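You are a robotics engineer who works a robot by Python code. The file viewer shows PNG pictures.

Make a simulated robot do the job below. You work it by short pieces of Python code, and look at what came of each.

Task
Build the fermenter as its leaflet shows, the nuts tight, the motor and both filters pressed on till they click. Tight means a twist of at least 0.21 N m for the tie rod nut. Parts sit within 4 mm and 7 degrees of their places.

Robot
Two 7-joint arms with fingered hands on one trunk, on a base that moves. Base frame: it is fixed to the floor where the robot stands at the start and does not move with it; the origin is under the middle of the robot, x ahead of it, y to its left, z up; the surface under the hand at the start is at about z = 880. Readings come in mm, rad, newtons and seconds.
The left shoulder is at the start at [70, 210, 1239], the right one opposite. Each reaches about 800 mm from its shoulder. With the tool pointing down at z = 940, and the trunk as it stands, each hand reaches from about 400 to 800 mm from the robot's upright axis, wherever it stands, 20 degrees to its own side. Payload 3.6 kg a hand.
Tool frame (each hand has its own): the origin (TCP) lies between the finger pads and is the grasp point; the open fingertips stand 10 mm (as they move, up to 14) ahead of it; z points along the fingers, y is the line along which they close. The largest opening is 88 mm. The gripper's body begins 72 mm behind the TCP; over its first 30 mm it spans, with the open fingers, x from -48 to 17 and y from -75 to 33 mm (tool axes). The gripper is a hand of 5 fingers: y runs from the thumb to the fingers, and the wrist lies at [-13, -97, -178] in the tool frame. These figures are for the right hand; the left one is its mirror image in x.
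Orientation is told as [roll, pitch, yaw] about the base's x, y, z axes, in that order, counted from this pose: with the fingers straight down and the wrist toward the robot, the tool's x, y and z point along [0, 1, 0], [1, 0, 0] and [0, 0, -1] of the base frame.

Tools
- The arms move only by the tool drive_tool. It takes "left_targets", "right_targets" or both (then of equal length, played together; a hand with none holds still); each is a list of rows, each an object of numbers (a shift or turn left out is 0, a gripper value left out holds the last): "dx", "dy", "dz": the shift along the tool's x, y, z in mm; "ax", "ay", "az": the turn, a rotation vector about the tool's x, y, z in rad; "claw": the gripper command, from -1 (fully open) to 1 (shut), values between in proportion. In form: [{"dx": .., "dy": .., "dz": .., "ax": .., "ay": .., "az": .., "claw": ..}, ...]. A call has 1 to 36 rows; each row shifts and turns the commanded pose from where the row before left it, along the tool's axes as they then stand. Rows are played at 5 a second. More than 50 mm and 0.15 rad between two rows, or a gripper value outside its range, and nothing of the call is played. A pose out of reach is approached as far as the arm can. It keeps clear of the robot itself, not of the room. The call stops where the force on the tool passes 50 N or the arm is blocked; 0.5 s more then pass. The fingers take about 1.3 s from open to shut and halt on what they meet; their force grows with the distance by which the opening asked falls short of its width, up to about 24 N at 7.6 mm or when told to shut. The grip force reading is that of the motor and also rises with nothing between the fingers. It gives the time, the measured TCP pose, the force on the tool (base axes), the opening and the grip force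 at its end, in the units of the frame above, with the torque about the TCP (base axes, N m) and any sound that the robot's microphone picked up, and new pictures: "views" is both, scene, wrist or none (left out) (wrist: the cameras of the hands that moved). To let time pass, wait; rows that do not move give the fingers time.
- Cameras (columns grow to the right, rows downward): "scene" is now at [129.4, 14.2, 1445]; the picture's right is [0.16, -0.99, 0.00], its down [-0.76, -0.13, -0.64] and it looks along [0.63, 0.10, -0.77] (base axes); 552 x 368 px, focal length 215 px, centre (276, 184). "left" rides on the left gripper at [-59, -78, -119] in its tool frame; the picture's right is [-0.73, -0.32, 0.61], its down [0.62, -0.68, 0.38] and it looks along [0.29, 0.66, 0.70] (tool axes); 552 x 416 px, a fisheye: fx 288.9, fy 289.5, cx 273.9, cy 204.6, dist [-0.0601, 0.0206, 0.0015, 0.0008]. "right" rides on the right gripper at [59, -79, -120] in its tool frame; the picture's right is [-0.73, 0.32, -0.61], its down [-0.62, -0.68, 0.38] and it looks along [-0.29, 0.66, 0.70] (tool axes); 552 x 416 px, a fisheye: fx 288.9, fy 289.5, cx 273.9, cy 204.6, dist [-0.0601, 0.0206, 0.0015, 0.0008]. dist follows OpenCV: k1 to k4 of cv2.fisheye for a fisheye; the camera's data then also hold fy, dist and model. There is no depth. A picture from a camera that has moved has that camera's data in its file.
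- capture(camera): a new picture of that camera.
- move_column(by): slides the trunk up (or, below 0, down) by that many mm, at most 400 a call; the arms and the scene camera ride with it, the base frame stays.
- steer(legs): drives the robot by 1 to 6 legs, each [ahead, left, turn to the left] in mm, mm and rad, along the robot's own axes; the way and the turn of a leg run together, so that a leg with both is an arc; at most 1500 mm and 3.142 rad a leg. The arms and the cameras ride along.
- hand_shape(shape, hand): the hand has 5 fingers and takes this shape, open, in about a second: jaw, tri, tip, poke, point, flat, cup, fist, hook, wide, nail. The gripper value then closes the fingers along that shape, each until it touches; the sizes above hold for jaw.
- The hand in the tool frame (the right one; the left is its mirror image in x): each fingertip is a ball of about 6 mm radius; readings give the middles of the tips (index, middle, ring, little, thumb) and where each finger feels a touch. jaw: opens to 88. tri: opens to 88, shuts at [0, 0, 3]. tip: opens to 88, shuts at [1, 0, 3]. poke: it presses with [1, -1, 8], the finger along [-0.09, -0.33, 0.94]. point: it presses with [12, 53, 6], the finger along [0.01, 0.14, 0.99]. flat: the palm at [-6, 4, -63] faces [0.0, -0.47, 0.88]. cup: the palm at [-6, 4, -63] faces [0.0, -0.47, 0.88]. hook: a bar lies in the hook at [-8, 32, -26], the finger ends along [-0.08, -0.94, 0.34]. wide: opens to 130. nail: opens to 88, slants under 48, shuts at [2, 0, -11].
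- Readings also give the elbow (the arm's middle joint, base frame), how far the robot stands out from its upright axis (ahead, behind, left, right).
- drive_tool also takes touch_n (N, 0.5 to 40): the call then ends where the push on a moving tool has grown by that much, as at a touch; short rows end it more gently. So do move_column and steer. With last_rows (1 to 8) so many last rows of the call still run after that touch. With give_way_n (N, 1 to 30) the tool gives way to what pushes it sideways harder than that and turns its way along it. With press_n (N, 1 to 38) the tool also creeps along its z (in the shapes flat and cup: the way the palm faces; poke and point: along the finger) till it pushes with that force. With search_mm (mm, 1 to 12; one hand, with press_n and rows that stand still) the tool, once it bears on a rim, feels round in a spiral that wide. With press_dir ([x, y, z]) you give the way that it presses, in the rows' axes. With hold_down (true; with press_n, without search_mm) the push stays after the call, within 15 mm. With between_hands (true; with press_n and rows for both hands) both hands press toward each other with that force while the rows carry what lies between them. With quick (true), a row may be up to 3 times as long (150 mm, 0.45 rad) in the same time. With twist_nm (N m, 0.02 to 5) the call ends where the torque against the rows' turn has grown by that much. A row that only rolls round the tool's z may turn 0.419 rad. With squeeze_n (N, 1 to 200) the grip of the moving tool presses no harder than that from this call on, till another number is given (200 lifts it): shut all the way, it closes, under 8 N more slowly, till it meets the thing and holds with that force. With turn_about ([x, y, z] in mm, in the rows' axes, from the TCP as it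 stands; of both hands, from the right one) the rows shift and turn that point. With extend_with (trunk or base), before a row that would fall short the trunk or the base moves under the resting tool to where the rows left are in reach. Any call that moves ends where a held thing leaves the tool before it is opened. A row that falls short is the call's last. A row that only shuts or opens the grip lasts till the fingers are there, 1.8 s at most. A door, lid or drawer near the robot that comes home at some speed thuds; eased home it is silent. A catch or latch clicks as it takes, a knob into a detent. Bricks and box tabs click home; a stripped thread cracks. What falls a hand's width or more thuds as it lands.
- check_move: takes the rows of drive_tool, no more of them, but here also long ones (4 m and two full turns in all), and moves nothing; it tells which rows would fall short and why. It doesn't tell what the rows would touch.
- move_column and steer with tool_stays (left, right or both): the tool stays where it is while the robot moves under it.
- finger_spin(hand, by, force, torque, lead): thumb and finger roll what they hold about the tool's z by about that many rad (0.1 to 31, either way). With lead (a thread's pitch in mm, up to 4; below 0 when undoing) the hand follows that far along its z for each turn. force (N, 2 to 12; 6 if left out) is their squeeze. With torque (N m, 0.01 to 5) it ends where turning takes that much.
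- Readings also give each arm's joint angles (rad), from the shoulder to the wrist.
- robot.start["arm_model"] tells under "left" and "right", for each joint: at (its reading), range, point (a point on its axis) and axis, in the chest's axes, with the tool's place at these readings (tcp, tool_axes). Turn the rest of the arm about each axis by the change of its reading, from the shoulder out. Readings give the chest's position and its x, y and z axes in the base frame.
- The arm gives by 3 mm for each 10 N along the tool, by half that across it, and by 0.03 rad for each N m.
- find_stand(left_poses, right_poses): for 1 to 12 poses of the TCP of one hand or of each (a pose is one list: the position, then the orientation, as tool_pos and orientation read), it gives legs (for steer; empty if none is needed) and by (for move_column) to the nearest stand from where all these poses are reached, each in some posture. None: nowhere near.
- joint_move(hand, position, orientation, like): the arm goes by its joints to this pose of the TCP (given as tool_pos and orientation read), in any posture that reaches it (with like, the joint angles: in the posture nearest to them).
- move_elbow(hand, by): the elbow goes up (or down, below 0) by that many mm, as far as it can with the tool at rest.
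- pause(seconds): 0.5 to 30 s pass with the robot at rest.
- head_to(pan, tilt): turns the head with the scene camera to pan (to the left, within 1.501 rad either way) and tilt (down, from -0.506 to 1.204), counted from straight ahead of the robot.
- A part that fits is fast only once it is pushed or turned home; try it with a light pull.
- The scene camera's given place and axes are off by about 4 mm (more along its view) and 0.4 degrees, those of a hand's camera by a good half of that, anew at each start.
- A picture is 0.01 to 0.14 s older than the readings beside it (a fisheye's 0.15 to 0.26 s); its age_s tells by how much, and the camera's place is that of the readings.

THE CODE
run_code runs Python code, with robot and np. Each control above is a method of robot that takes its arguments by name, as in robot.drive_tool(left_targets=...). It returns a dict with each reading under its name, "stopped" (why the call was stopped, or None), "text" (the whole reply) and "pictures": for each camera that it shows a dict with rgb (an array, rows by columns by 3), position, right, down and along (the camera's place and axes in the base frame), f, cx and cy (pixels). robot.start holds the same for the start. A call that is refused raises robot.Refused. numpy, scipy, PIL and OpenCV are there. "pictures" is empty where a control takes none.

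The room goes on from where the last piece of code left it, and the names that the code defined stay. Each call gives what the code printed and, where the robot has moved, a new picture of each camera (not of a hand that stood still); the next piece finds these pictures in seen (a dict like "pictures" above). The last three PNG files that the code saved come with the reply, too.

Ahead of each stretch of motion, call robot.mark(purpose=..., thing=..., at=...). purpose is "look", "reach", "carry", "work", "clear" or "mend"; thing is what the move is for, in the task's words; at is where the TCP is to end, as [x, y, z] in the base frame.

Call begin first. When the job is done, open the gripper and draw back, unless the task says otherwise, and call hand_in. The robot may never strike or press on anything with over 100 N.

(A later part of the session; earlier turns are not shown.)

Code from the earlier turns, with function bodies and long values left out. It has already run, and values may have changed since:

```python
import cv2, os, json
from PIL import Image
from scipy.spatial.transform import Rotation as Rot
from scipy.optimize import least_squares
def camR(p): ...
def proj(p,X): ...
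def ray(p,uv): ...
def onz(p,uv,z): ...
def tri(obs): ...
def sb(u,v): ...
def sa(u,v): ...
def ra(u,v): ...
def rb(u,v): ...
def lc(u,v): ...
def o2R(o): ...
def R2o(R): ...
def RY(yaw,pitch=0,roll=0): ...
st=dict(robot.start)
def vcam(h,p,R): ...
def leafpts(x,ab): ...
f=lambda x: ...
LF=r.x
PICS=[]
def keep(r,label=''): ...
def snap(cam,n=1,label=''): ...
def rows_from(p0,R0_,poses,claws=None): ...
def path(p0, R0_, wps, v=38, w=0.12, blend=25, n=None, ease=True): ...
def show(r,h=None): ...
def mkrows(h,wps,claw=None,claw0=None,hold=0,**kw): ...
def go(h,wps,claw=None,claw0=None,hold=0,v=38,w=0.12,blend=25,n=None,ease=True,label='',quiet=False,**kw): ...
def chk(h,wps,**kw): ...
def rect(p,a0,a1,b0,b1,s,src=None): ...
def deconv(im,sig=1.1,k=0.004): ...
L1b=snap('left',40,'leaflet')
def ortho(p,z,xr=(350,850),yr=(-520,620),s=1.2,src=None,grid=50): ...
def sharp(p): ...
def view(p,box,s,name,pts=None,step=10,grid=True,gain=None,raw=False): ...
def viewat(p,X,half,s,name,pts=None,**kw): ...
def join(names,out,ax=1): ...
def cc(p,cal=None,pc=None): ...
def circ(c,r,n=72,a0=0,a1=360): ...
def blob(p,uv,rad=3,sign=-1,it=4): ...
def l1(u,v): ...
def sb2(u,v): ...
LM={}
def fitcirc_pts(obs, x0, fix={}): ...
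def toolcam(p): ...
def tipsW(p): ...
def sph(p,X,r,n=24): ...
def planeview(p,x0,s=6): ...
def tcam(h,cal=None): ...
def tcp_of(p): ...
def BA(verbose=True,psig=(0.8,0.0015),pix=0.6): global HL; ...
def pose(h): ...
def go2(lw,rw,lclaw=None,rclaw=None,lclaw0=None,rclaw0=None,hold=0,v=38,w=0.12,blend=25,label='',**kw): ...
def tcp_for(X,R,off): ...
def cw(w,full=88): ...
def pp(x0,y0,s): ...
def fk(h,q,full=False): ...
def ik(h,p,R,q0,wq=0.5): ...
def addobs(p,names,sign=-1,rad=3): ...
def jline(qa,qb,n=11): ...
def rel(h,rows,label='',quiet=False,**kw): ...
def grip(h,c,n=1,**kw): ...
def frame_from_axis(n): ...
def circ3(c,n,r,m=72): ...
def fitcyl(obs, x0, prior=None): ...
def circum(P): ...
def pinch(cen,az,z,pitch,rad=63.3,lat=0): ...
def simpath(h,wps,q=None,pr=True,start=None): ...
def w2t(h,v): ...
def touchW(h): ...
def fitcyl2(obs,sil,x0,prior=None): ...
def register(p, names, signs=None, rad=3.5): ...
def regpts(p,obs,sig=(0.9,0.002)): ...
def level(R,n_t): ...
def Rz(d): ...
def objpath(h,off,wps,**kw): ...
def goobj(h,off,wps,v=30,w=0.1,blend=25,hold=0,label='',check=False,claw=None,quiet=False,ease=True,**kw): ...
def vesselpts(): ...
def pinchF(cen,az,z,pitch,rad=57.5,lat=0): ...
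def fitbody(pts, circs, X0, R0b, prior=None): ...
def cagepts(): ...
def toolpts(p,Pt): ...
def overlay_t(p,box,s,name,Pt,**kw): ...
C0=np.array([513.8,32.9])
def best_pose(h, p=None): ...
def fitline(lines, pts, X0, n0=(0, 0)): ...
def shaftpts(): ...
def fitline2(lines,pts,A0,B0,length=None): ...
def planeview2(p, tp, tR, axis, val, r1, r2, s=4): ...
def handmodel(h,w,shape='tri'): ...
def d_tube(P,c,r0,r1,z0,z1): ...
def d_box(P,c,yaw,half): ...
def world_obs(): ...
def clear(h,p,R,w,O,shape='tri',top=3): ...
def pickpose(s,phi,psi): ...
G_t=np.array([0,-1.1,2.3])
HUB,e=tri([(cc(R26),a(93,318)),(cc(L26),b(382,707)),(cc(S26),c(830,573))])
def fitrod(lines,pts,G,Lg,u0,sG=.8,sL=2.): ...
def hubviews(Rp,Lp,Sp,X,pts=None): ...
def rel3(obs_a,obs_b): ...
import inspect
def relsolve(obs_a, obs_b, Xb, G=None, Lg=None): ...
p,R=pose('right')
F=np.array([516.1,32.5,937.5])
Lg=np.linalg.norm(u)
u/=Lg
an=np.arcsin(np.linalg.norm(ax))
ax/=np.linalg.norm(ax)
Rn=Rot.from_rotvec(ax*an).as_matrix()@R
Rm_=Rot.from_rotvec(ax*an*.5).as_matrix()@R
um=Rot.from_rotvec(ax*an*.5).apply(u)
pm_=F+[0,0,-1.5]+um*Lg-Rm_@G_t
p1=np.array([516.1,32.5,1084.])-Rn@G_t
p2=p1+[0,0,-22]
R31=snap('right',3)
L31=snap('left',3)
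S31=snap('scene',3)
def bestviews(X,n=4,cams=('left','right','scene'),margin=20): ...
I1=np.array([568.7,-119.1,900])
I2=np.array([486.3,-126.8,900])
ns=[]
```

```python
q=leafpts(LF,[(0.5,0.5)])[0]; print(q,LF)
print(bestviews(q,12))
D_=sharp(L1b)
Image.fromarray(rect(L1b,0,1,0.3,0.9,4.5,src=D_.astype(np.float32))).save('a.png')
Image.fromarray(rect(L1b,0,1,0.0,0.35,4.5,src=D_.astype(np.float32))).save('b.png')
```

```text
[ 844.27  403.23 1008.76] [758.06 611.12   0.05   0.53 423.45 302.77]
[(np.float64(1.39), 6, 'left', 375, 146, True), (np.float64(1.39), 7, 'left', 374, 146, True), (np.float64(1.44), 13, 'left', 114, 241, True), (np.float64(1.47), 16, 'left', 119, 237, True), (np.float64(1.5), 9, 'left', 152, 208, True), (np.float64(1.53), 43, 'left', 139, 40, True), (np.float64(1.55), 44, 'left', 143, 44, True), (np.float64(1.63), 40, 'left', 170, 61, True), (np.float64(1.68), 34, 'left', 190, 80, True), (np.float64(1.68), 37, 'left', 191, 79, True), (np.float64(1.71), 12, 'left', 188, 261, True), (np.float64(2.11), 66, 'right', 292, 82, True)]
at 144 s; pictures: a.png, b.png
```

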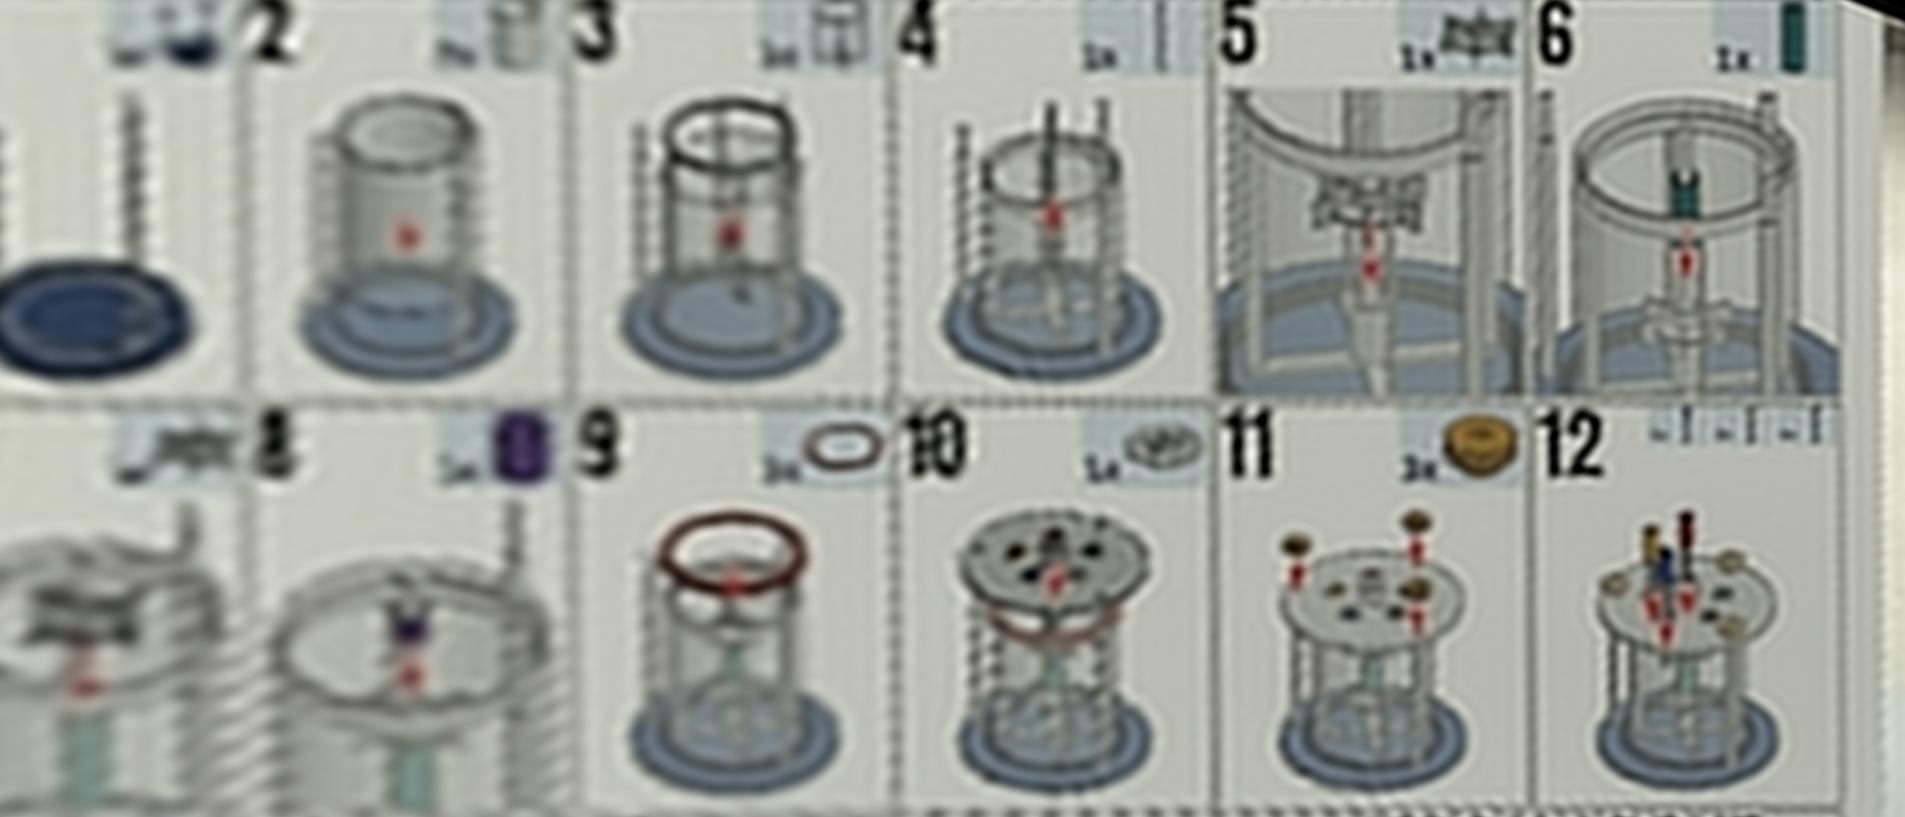

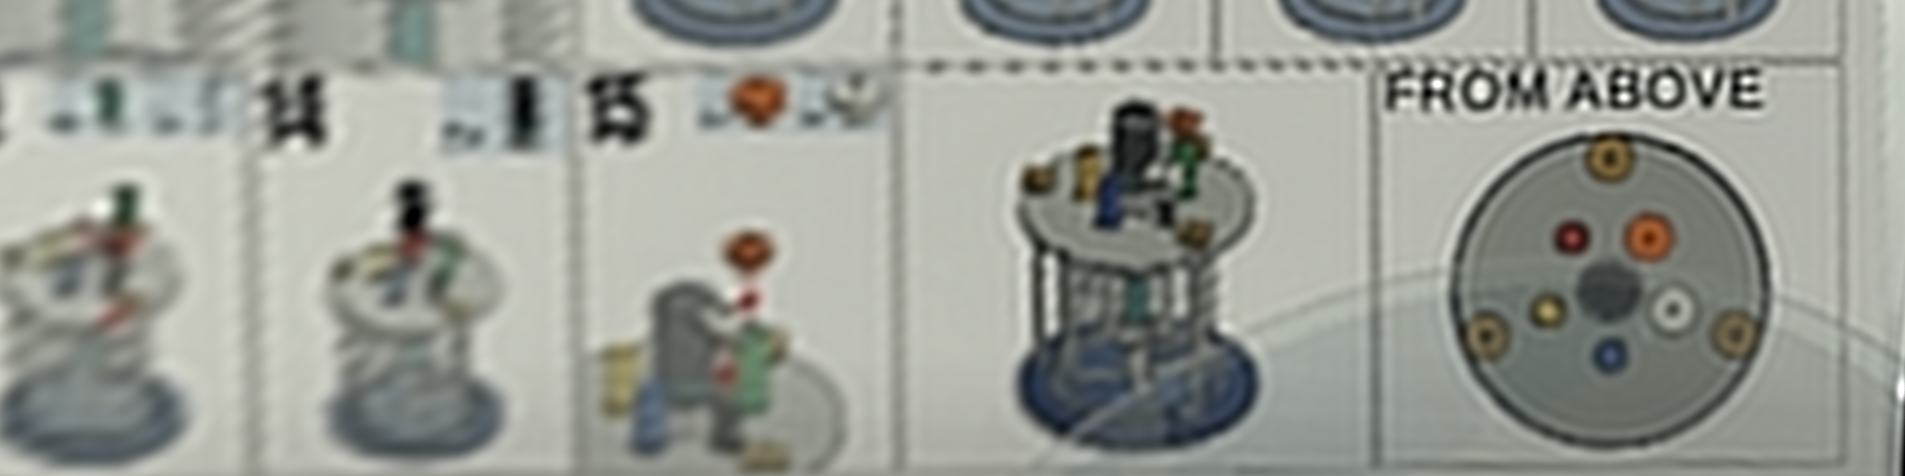

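```python
def blades(p,c,uvs,z=902):
    out=[]
    for uv in uvs:
        X=onz(cc(p),uv,z); d=X[:2]-c[:2]; out.append((round(np.degrees(np.arctan2(d[1],d[0]))%60,1),round(np.hypot(*d),1)))
    return out
p=PICS[54]
for z in (899,902,905):
    tips_=[(87.3,349),(111.5,362.5),(115.3,388.2),(95.3,402),(70.3,387.3),(66.7,361.2)]
    P=np.array([onz(cc(p),uv,z) for uv in tips_]); c=P.mean(0); print(z,c.round(1),blades(p,c,tips_,z))
print('hub',onz(cc(p),(90.3,375),906.5))
inn=[(88,361.3),(101,368.7),(103,381.3),(92.3,388.5),(79.5,381),(77.3,367)]
P=np.array([onz(cc(p),uv,902) for uv in inn]); c=P.mean(0); print(blades(p,c,inn))
p=PICS[50]
t2=[(370.6,122.6),(388.5,138.6),(384,161),(361.3,167.8),(343.8,152.6),(348.6,130)]
P=np.array([onz(cc(p),uv,902) for uv in t2]); c=P.mean(0); print('imp2',c,blades(p,c,t2))
t1=[(292,149.5),(313.6,149),(325,169),(311,189.7),(289,189),(280,168.3)]
P=np.array([onz(cc(p),uv,902) for uv in t1]); c=P.mean(0); print('imp1',c,blades(p,c,t1))
viewat(S31,(I1+I2)/2,24,20,'a.png')
```

```text
899 [ 567.4 -120.1  899. ] [(np.float64(44.3), np.float64(28.5)), (np.float64(44.2), np.float64(28.9)), (np.float64(44.2), np.float64(28.6)), (np.float64(43.8), np.float64(29.5)), (np.float64(42.7), np.float64(28.3)), (np.float64(44.0), np.float64(28.5))]
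902 [ 567.8 -119.7  902. ] [(np.float64(44.3), np.float64(28.2)), (np.float64(44.2), np.float64(28.6)), (np.float64(44.2), np.float64(28.3)), (np.float64(43.8), np.float64(29.2)), (np.float64(42.7), np.float64(28.0)), (np.float64(44.0), np.float64(28.3))]
905 [ 568.1 -119.4  905. ] [(np.float64(44.3), np.float64(27.9)), (np.float64(44.2), np.float64(28.3)), (np.float64(44.2), np.float64(28.0)), (np.float64(43.8), np.float64(29.0)), (np.float64(42.7), np.float64(27.8)), (np.float64(44.0), np.float64(28.0))]
hub [ 568.33 -118.47  906.5 ]
[(np.float64(45.2), np.float64(14.4)), (np.float64(41.7), np.float64(14.6)), (np.float64(45.8), np.float64(14.8)), (np.float64(43.9), np.float64(15.0)), (np.float64(43.1), np.float64(14.5)), (np.float64(42.7), np.float64(15.1))]
imp2 [ 484.58 -128.1   902.  ] [(np.float64(3.6), np.float64(29.0)), (np.float64(1.7), np.float64(28.1)), (np.float64(2.9), np.float64(28.4)), (np.float64(3.6), np.float64(28.0)), (np.float64(4.0), np.float64(28.4)), (np.float64(3.0), np.float64(28.8))]
imp1 [ 567.63 -120.5   902.  ] [(np.float64(44.7), np.float64(28.7)), (np.float64(45.7), np.float64(28.4)), (np.float64(44.4), np.float64(29.4)), (np.float64(43.3), np.float64(28.8)), (np.float64(45.3), np.float64(28.8)), (np.float64(43.1), np.float64(28.4))]
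at 144 s; pictures: a.png
```

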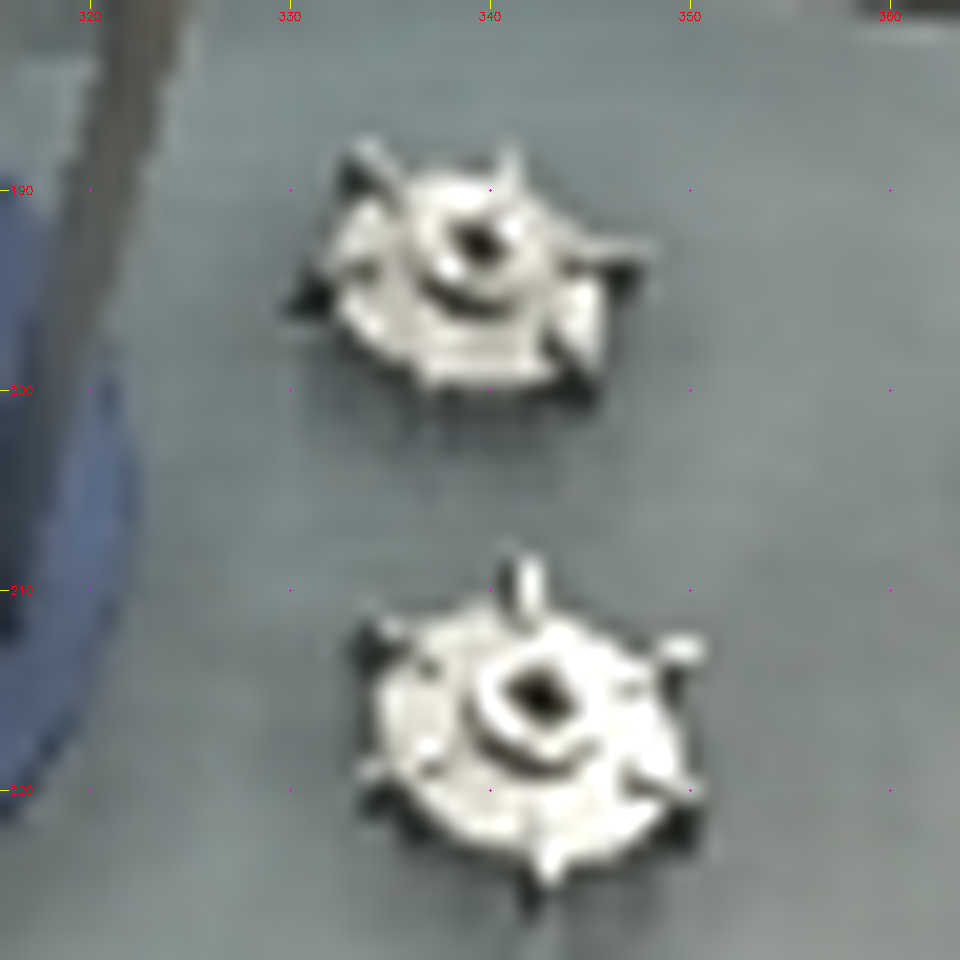

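```python
def obstacles(skip=(),**extra):
    O=world_obs()
    tube=lambda c,r,z0,z1:(lambda P:d_tube(P,c,0,r,z0,z1))
    O['motor']=tube(LM['motor top'],20,886,976)
    for k in('red','yellow','blue','black','green'): O[k]=tube(LM[k+' top'],9,886,LM[k+' top'][2])
    O['rack']=lambda P:d_box(P,[699,-247,910],3.3,[19,141,24])
    O['post']=lambda P:d_box(P,[810,-400,1200],3.3,[45,45,400])
    O['mat']=lambda P:P[:,2]-886.
    O['base']=tube(C0,104,886,901)
    O['teal']=tube(LM['teal'],7,886,933)
    O['shaft']=tube(HUB,4,910,1087)
    for k in ('white','orange'): O[k]=tube(LM[k],15,886,914)
    for k in ('nut1','nut2','nut3'): O[k]=tube(LM[k],14,886,905)
    O['lid']=tube(LM['plate hub'],98,886,912); O['lidhub']=tube(LM['plate hub'],15,886,930)
    for k in list(skip)+list(GONE): O.pop(k,None)
    O.update(extra); return O
GONE=set()
def pathclear(h,wps,w,shape,O,start=None,**kw):
    p,R=pose(h) if start is None else start; best={}
    for i,(pp_,RR) in enumerate(path(p,R,wps,v=8,w=0.04,**kw)):
        for d,k,s in clear(h,pp_,RR,w,O,shape,top=4):
            if k not in best or d<best[k][0]: best[k]=(d,i,pp_.round().astype(int).tolist(),s)
    for k,v in sorted(best.items(),key=lambda kv:kv[1][0])[:5]: print('  ',k,v)
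p,R=pose('right')
Ri=RY(74,0,12); print('up in tool',Ri[2])
PIN=np.array([1,0,2.5])
gi=tcp_for([568.5,-119,902.5],Ri,PIN)
wps=[(p+[0,0,48],R),(np.array([555,-75,1125.]),RY(84,0,0)),(gi+[0,0,75],Ri)]
pathclear('right',wps,28,'tri',obstacles())
print(clear('right',gi,Ri,30,obstacles(),'tip',5), clear('right',gi+[0,0,75],Ri,88,obstacles(),'tip',5))
chk('right',wps)
```

```text
up in tool [ 0.21  0.   -0.98]
   shaft (9.8, 0, [516, 32, 1071], [0, -20, 2])
   rod right top (23.4, 0, [516, 32, 1071], [5, -30, -43])
   ring (23.6, 0, [516, 32, 1071], [2, -27, -12])
   glass (25.8, 0, [516, 32, 1071], [2, -27, -12])
   baffle319 (53.2, 34, [564, -101, 1040], [8, 38, -28])
[(10.8, 'mat', [0, -21, 2]), (26.8, 'base', [5, 31, -6]), (40.5, 'orange', [-23, 14, -33]), (45.3, 'rack', [-36, 20, -70]), (56.4, 'yellow', [-13, -97, -178])] [(46.3, 'glass', [5, 58, -8]), (55.7, 'baffle319', [5, 58, -8]), (61.6, 'ring', [6, 59, -35]), (65.4, 'red', [-32, -13, -88]), (73.0, 'orange', [3, 50, 0])]
every row is in reach
right fingertips at the last pose, as now bent (base frame): [[564.0, -111.0, 978.0], [577.0, -115.0, 975.0], [599.0, -131.0, 1028.0], [609.0, -135.0, 1031.0], [567.0, -125.0, 977.0]]
at 144 s; pictures: scene
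```

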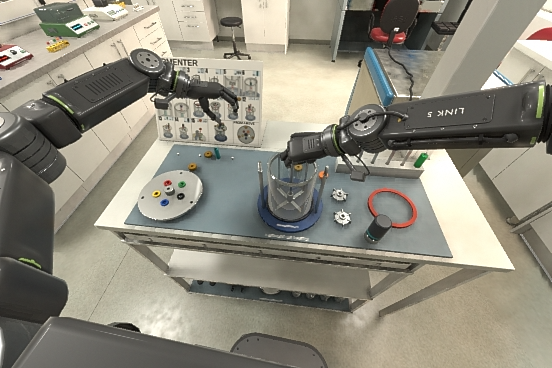

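```python
robot.mark(purpose='clear',thing='shaft',at=wps[0][0].tolist())
r=rel('right',[dict(claw=cw(28))])
robot.mark(purpose='reach',thing='first impeller',at=gi.tolist())
r=go('right',wps,v=32,w=0.11,blend=18)
r=keep(robot.hand_shape(shape='tip',hand='right')); show(r,'right'); print(w2t('right',np.array(r['right_fingertips'])-pose('right')[0]) if False else r['right_fingertips'])
R32=snap('right',3); L32=snap('left',3); S32=snap('scene',3)
viewat(R32,I1,45,10,'a1.png',np.array([LM['imp1']])); viewat(L32,HUB+[0,0,80],90,5,'a2.png',np.array([HUB,HUB+[0,0,144]])); join(['a1.png','a2.png'],'a.png')
```

```text
right pos [516.2, 32.4, 1067.1] ori [-30.3  -9.  108.4] F [0.1, 1.0, -0.4] T [-0.01, 0.0, -0.01] w 28.6 gf 0.1
t 145.4 stopped: None ["right joints allow a turn about the tool's z of: [2.618, -3.84]"]
right pos [569.3, -120.2, 980.7] ori [12.  -0.3 74. ] F [0.0, -0.2, 0.4] T [-0.01, 0.0, 0.0] w 28.6 gf 0.0
t 148.9 stopped: None ["right joints allow a turn about the tool's z of: [0.524, -0.524]"]
right pos [569.4, -120.2, 980.9] ori [12.  -0.3 74. ] F [-0.5, 0.4, -0.8] T [0.02, 0.0, 0.0] w 81.2 gf 0.1
t 149.8 stopped: None []
[[0.3, 48.3, 1.9], [-7.0, -2.6, -37.0], [-20.9, -5.9, -46.2], [-30.4, -7.0, -52.7], [-0.3, -48.8, 1.5]]
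at 150 s; pictures: scene, right, a.png
```

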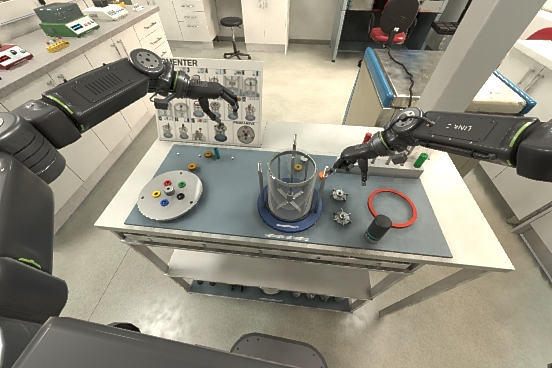

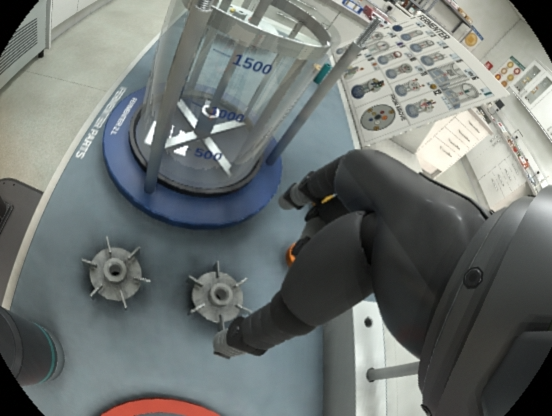

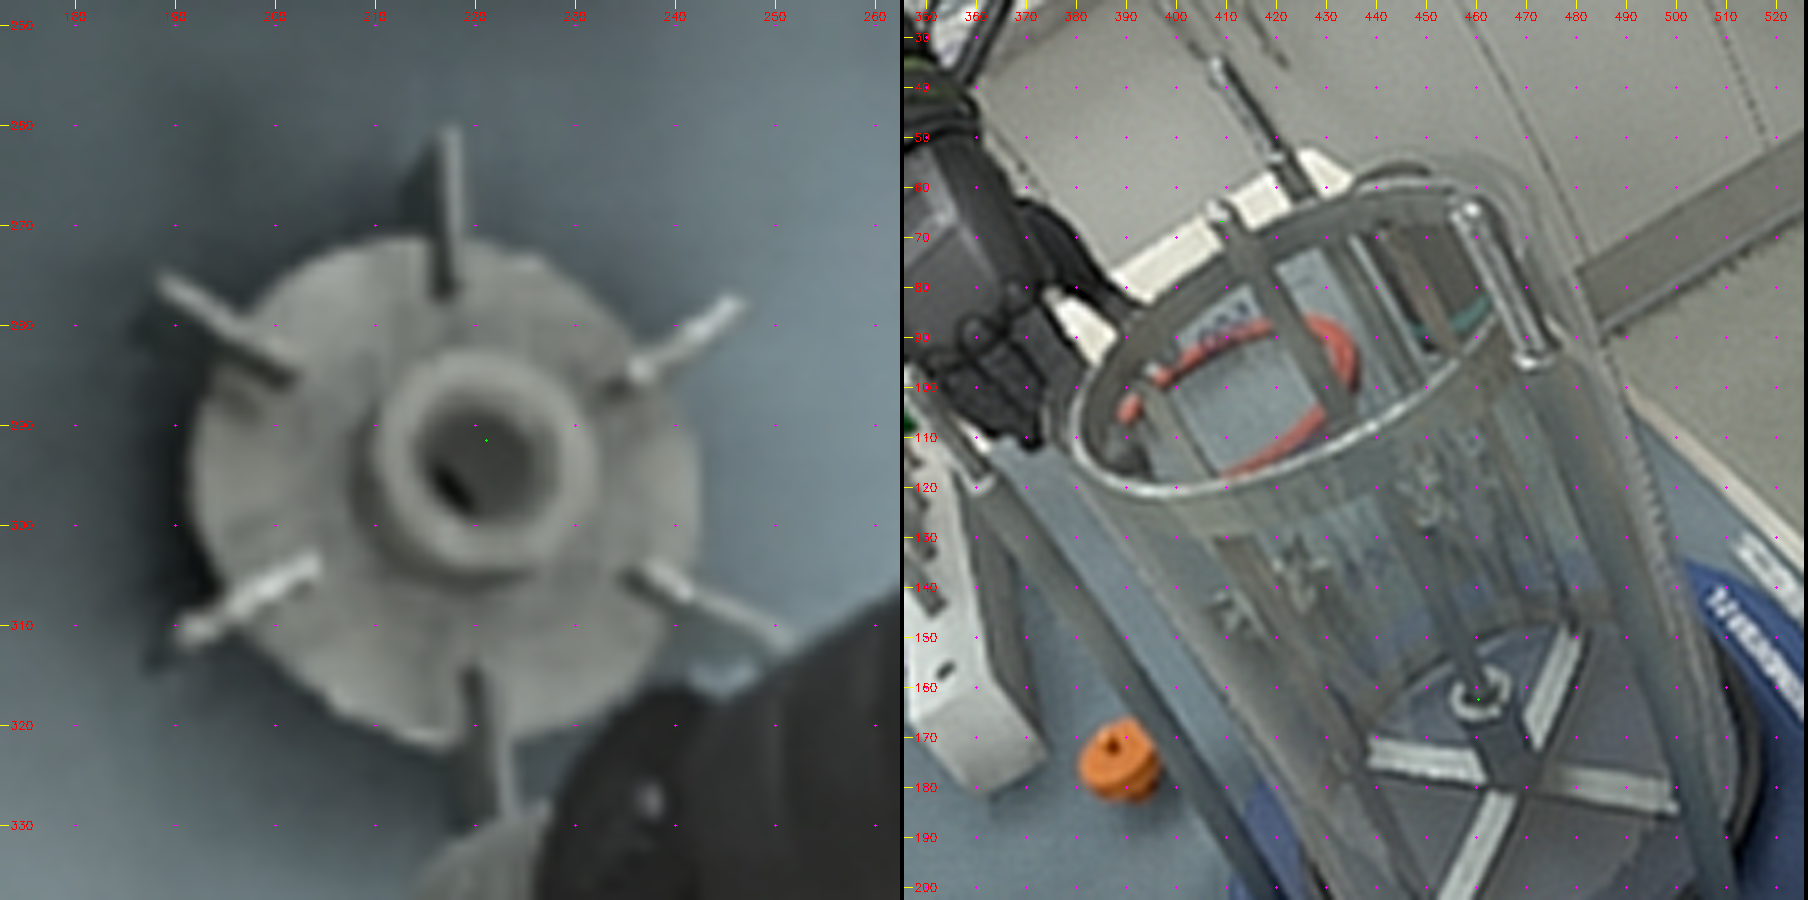

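```python
c=cc(R32)
print('hub',onz(c,(221,293.5),906.5), tri([(c,(221,293.5)),(cc(PICS[54]),(90.3,375)),(cc(S32),(339.4,192.7))]))
tp_=[(217.5,260.3),(246.8,277.3),(252,311.5),(223.3,329),(190.3,311),(188.3,275)]
P=np.array([onz(c,uv,902) for uv in tp_]); print(P.mean(0),blades(R32,P.mean(0),tp_))
inn=[(217.6,276.5),(235,285.5),(236.8,304),(220,314.5),(204.5,303.5),(202,285)]
for z in (898,900,902,904):
    P=np.array([onz(c,uv,z) for uv in inn]); print(z,P.mean(0),np.linalg.norm(P-P.mean(0),axis=1).round(1))
disc=[(191.3,295),(197,279),(215,271.2),(227,274),(242.3,298),(238,313),(216,322),(205,317.5)]
for z in (894,896,898,900):
    P=np.array([onz(c,uv,z) for uv in disc]); f=least_squares(lambda x:np.hypot(P[:,0]-x[0],P[:,1]-x[1])-x[2],[568,-119,20]); print(z,f.x.round(1))
ho=[(210,293),(220,282.6),(232,294),(221,304.6),(213,285.5),(229,302)]
P=np.array([onz(c,uv,906.5) for uv in ho]); f=least_squares(lambda x:np.hypot(P[:,0]-x[0],P[:,1]-x[1])-x[2],[568,-119,20]); print('hub o',f.x.round(1))
hi=[(213.7,293),(220,286.3),(228.3,294),(221.5,300)]
P=np.array([onz(c,uv,906.5) for uv in hi]); f=least_squares(lambda x:np.hypot(P[:,0]-x[0],P[:,1]-x[1])-x[2],[568,-119,20]); print('hub i',f.x.round(1))
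T0=HUB+[0,0,140]
print(proj(cc(L32),T0),proj(cc(S32),T0),proj(c,T0))
viewat(L32,T0,20,14,'a1.png',np.array([T0])); viewat(S32,T0,20,14,'a2.png',np.array([T0])); viewat(R32,T0,35,8,'a3.png',np.array([T0,HUB])); join(['a1.png','a2.png','a3.png'],'a.png')
```

```text
hub [ 568.83 -120.64  906.5 ] (array([ 568.94, -119.5 ,  907.44]), [[0.7, -1.6], [1.2, 0.4], [0.0, 0.3]])
[ 569.29 -119.67  902.  ] [(np.float64(43.7), np.float64(28.5)), (np.float64(44.8), np.float64(28.5)), (np.float64(43.7), np.float64(29.4)), (np.float64(43.5), np.float64(28.4)), (np.float64(43.8), np.float64(28.6)), (np.float64(43.9), np.float64(28.7))]
898 [ 569.89 -119.26  898.  ] [15.5 16.3 15.9 16.3 14.9 15.9]
900 [ 569.39 -119.91  900.  ] [15.4 16.2 15.8 16.2 14.8 15.7]
902 [ 568.89 -120.55  902.  ] [15.2 16.  15.6 16.  14.6 15.6]
904 [ 568.39 -121.2   904.  ] [15.1 15.9 15.5 15.9 14.5 15.4]
894 [ 569.5 -119.5   21.7]
896 [ 569.  -120.2   21.5]
898 [ 568.5 -120.8   21.3]
900 [ 568.  -121.4   21.1]
hub o [ 569.  -120.7    8.9]
hub i [ 568.8 -120.3    5.7]
[[410.99  69.89]] [[292.92 158.55]] [[277.92 -20.57]]
at 150 s; pictures: a.png
```

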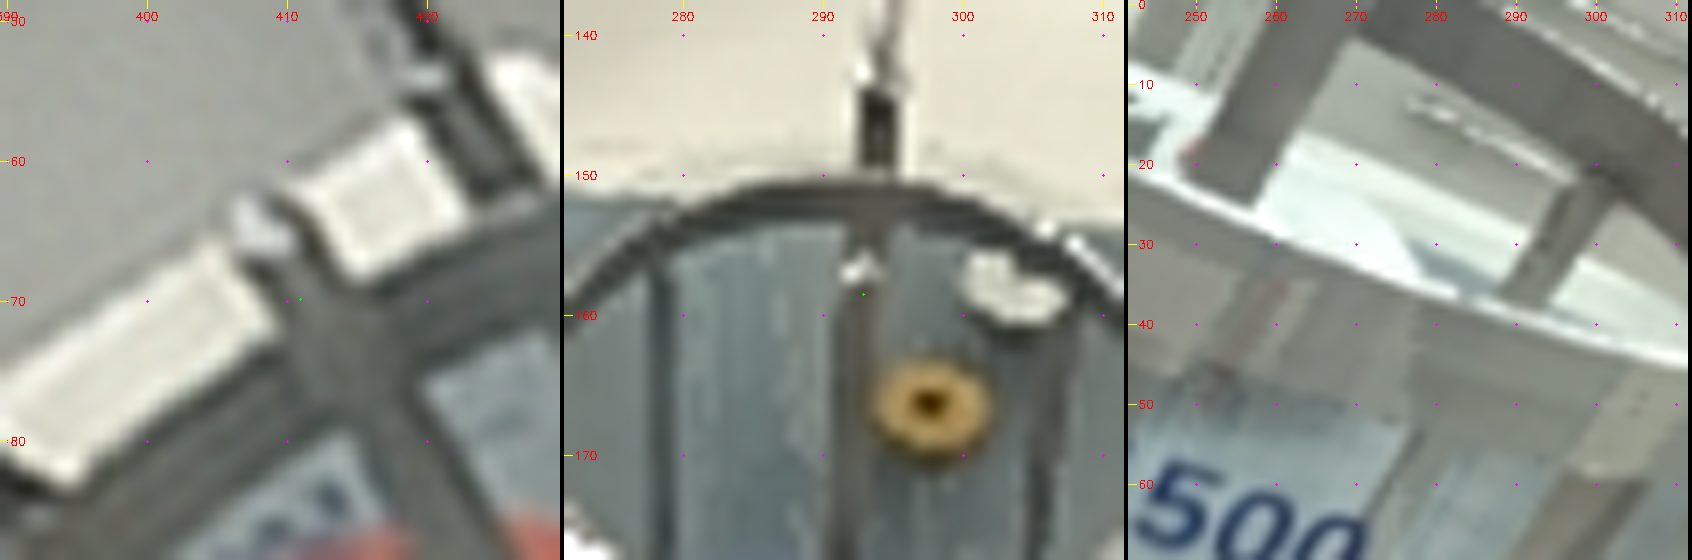

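```python
ST,e=tri([(cc(L32),(408.3,64.8)),(cc(S32),(292.7,157))]); print('shaft top',ST,e)
PIN=np.array([0.3,0,2.5])
gi=tcp_for([568.9,-120.6,902.5],Ri,PIN)
robot.mark(purpose='reach',thing='first impeller',at=gi.tolist())
r=go('right',[(gi+[0,0,13],Ri)],claw=cw(27),claw0=cw(70),v=18,hold=1,squeeze_n=6)
print(r['right_fingertips'])
R33=snap('right',3)
viewat(R33,I1,55,9,'a.png',np.array([[568.9,-120.6,906.5]]))
```

```text
shaft top [ 515.31   33.29 1087.95] [[0.3, 0.1], [0.1, -0.1]]
right pos [570.8, -118.2, 915.9] ori [11.9  0.2 74.1] F [-0.9, -0.8, 0.1] T [0.0, 0.01, 0.0] w 29.1 gf 0.0
t 152.0 stopped: None ["right joints allow a turn about the tool's z of: [0.524, -0.524]"]
[[0.4, 18.1, 2.8], [-5.8, -2.9, -40.7], [-21.7, -6.2, -46.9], [-30.4, -7.0, -52.7], [1.1, -20.5, 2.6]]
at 152 s; pictures: scene, right, a.png
```

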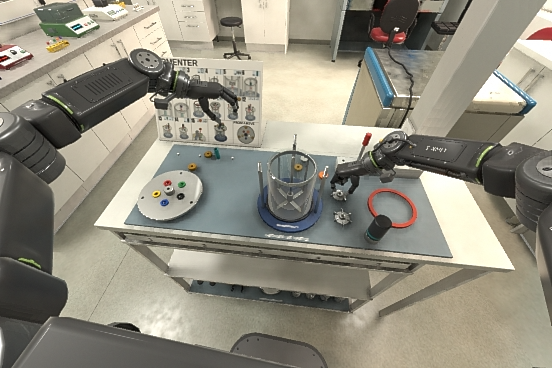

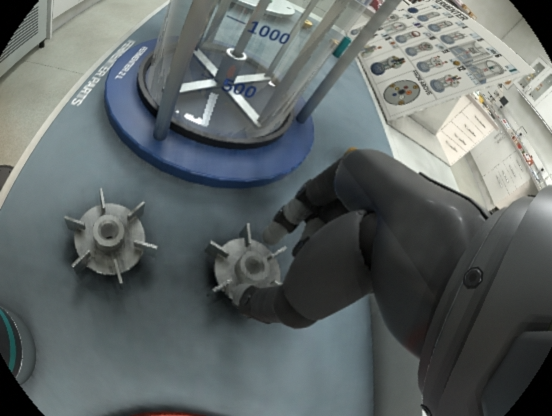

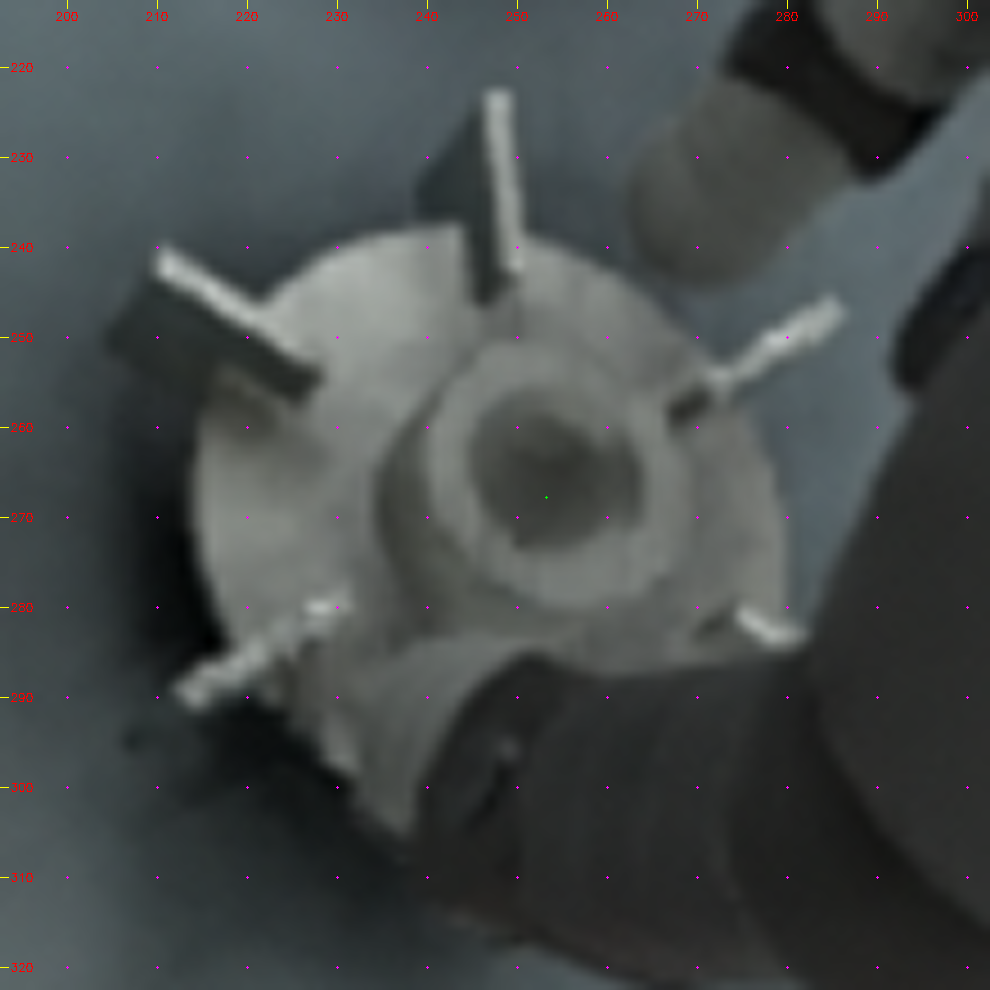

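```python
def fitimp(p,hub,tips_,X0,a0,free_tilt=False,inner=()):
    c=cc(p)
    def model(x):
        Rb=Rot.from_rotvec([x[4],x[5],0]).as_matrix() if free_tilt else np.eye(3)
        T=np.array([[28.6*np.cos(x[3]+k*np.pi/3),28.6*np.sin(x[3]+k*np.pi/3),-3.5] for k in range(6)])
        Q=np.array([[15.5*np.cos(x[3]+k*np.pi/3),15.5*np.sin(x[3]+k*np.pi/3),-3.5] for k in range(6)])
        return x[:3],x[:3]+T@Rb.T,x[:3]+Q@Rb.T,Rb
    def f(x):
        h,T,Q,Rb=model(x); U=proj(c,T); V=proj(c,Q); out=[2*(proj(c,h)[0]-hub)]
        for uv in tips_: out.append(U[np.linalg.norm(U-uv,axis=1).argmin()]-uv)
        for uv in inner: out.append(V[np.linalg.norm(V-uv,axis=1).argmin()]-uv)
        out.append(x[4:6]*(3 if free_tilt else 100)); return np.concatenate(out)
    r=least_squares(f,np.r_[X0,np.radians(a0),0,0]); print('imp',r.x[:3].round(1),'ang',np.degrees(r.x[3:]).round(1),'res',r.fun.round(1)); return r.x[:3],model(r.x)[3][:,2]
Xi,_=fitimp(R33,(254.5,265),[(247.8,222.5),(286,246.5),(212.5,290),(209.8,240.8)],[569,-120,906.5],44,inner=[(249.7,242.5),(228,254.5),(231,279),(274.5,280.5),(271,255.5)])
Xi2,_=fitimp(R32,(221,293.5),tp_,[569,-120,906.5],44,inner=inn)
p,R=pose('right'); print(p, p+R@np.array([0.7,-1.2,2.7]), onz(cc(R33),(254.5,265),906.5))
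print(proj(cc(R33),p+np.array(st['right_fingertips'])[[0,4]]@R.T))
```

```text
imp [ 568.9 -119.5  908.2] ang [43.8  0.   0. ] res [ 0.   0.1 -0.4  0.4 -0.1  0.3 -0.4  0.1 -0.5  0.2 -0.3 -0.   1.  -1.3  0.2  0.3  0.1 -0.4  0.2  0.2  0.   0. ]
imp [ 569.  -120.3  905.8] ang [43.8  0.   0. ] res [ 0.1 -0.4 -0.4  0.3  0.1  0.9 -1.   0.  -0.1  0.8 -0.4  0.5 -0.3  0.6  0.6 -0.7 -0.2 -0.  -0.  -0.1  1.5 -1.  -0.6  0.1  0.5 -0.6  0.   0. ]
[ 570.8 -118.2  915.9] [ 569.27 -119.02  913.41] [ 569.49 -118.64  906.5 ]
[[270.8  235.67]
 [245.51 290.07]]
at 152 s; pictures: none, as the robot has not moved
```

```python
p,R=pose('right')
r=go('right',[(p+[-0.1,-0.1,-10.2],R)],v=5,touch_n=2.5,ease=False)
r=rel('right',[dict(claw=1)],squeeze_n=7); print(r['right_fingertips'],r.get('right_touch'))
R34=snap('right',2); viewat(R34,I1,55,9,'a.png')
```

```text
right pos [569.5, -120.0, 907.4] ori [11.9  0.2 74.1] F [-0.8, 0.8, 1.0] T [-0.02, 0.03, -0.01] w 28.3 gf 0.1
t 153.5 stopped: stopped in row 3 (right hand): the force on the tool changed by as much as was asked; the commanded pose now lies on the row's line, as far along as the tool got ["right joints allow a turn about the tool's z of: [0.524, -0.524]", "stopped in row 3 (right hand): the force on the tool changed by as much as was asked; the commanded pose now lies on the row's line, as far along as the tool got"]
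right pos [572.1, -118.8, 907.8] ori [11.9  0.1 74. ] F [1.3, 2.2, 3.8] T [0.06, -0.03, -0.01] w 14.3 gf 6.4
t 154.3 stopped: None ["right joints allow a turn about the tool's z of: [0.524, -0.524]"]
[[-0.2, 15.5, 4.7], [-7.0, -3.5, -40.1], [-21.0, -5.7, -46.0], [-31.1, -7.0, -52.2], [-0.3, -16.4, 3.8]] [[-1.8, 17.1, 10.0], None, None, None, [-3.5, -18.5, 10.1]]
at 154 s; pictures: scene, right, a.png
```

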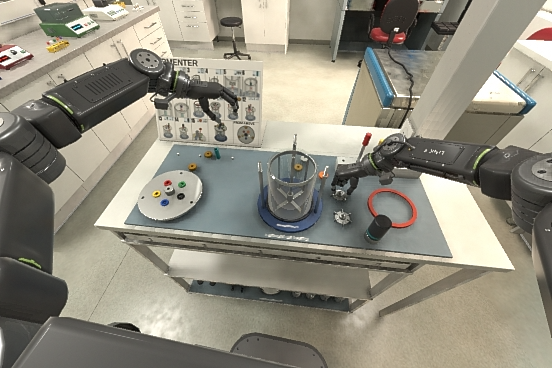

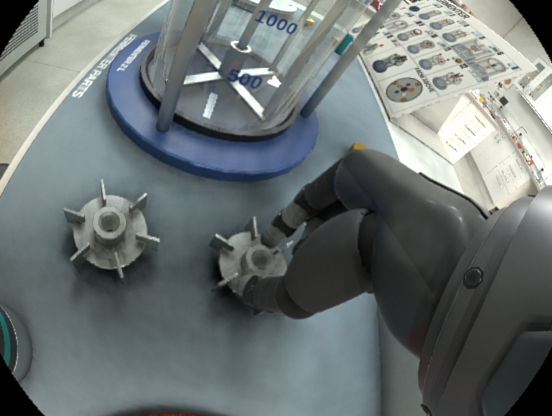

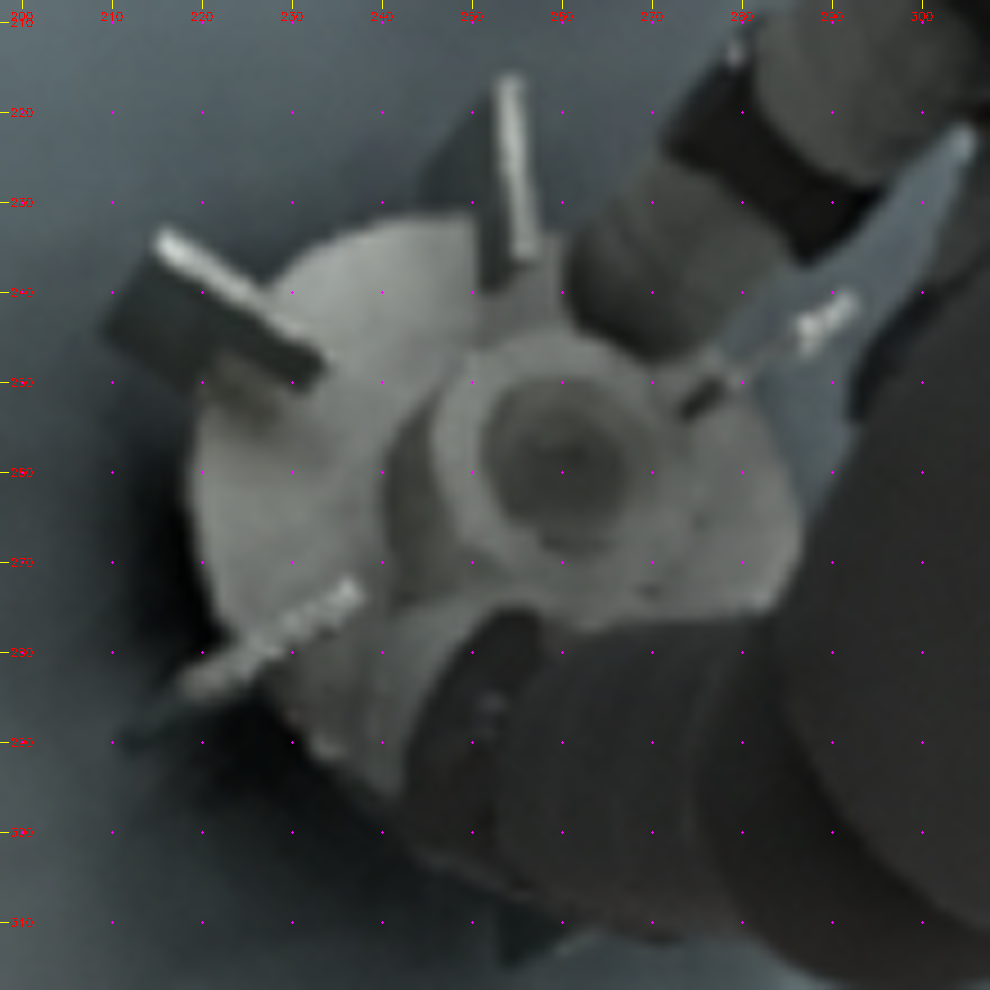

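```python
p,R=pose('right'); up=R[2]
robot.mark(purpose='carry',thing='first impeller',at=[515.3,33.3,1040])
r=rel('right',[dict(dx=up[0]*1.6,dy=up[1]*1.6,dz=up[2]*1.6),dict(dx=0),dict(dx=0)]); print(r['right_fingertips'],r.get('right_touch'))
R34=snap('right',2); viewat(R34,I1,55,9,'a.png')
```

```text
right pos [570.0, -121.3, 908.5] ori [12.   0.2 74.3] F [-0.6, 0.5, 0.1] T [-0.02, 0.05, -0.02] w 20.6 gf 3.5
t 155.4 stopped: None ["right joints allow a turn about the tool's z of: [0.524, -0.524]"]
[[0.1, 17.3, 2.6], [-7.0, -3.1, -46.0], [-21.0, -4.8, -51.8], [-29.7, -5.9, -57.2], [-0.3, -16.4, 3.8]] [[-4.2, 16.2, 8.2], None, None, None, [-4.0, -18.8, 8.6]]
at 155 s; pictures: scene, right, a.png
```

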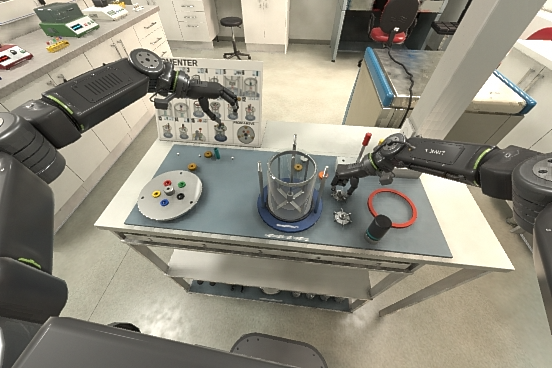

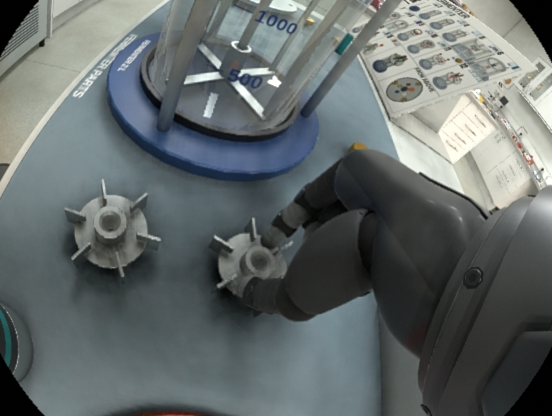

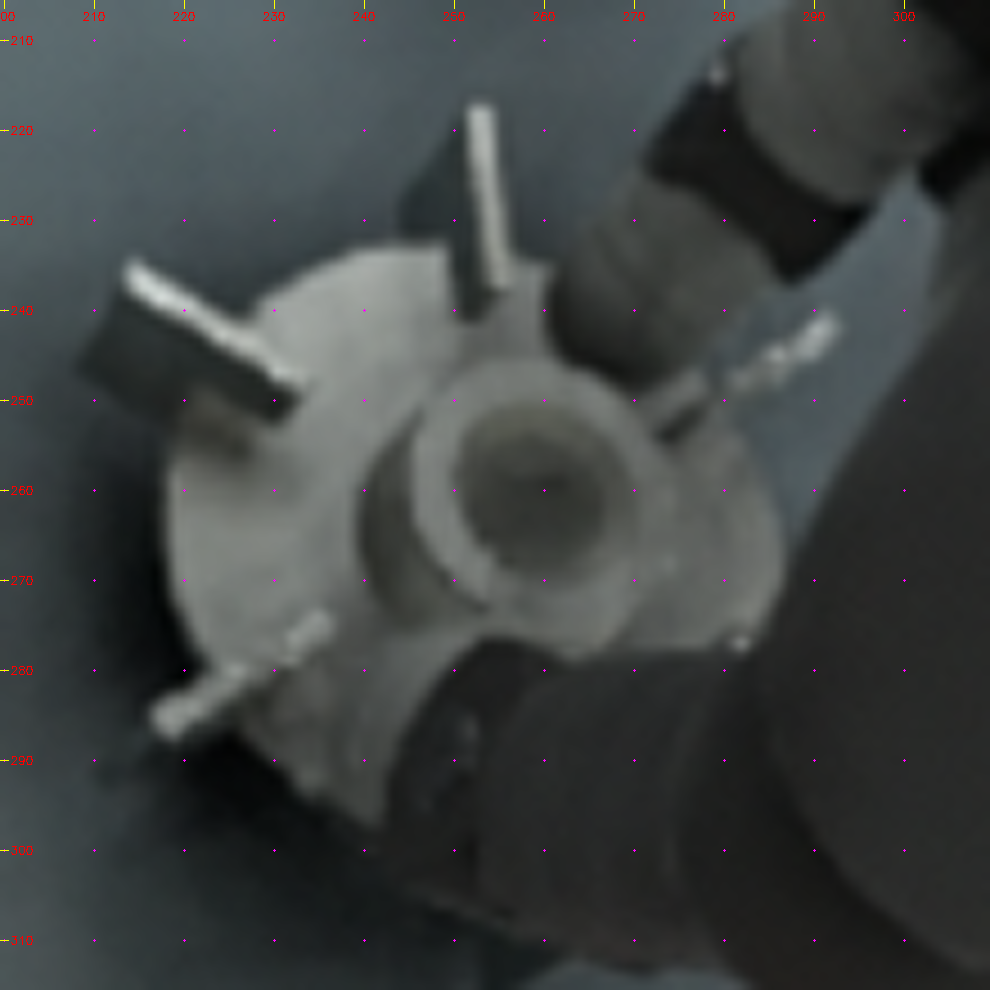

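```python
r=rel('right',[dict(dx=up[0]*1.2,dy=up[1]*1.2,dz=up[2]*1.2),dict(claw=1)],squeeze_n=8); print(r['right_fingertips'],r.get('right_touch'))
R34=snap('right',2); viewat(R34,I1,55,9,'a.png')
```

```text
right pos [569.8, -119.2, 908.8] ori [11.9  0.2 74.3] F [0.6, -0.5, -0.8] T [0.01, 0.0, 0.01] w 17.0 gf 3.8
t 156.3 stopped: None ["right joints allow a turn about the tool's z of: [0.524, -0.524]"]
[[0.6, 16.7, 4.1], [-7.7, -2.8, -45.2], [-21.0, -4.8, -51.8], [-29.7, -5.9, -57.2], [-0.3, -16.4, 3.8]] [[-3.6, 18.0, 9.9], None, None, None, [-5.2, -18.1, 8.6]]
at 156 s; pictures: scene, right, a.png
```

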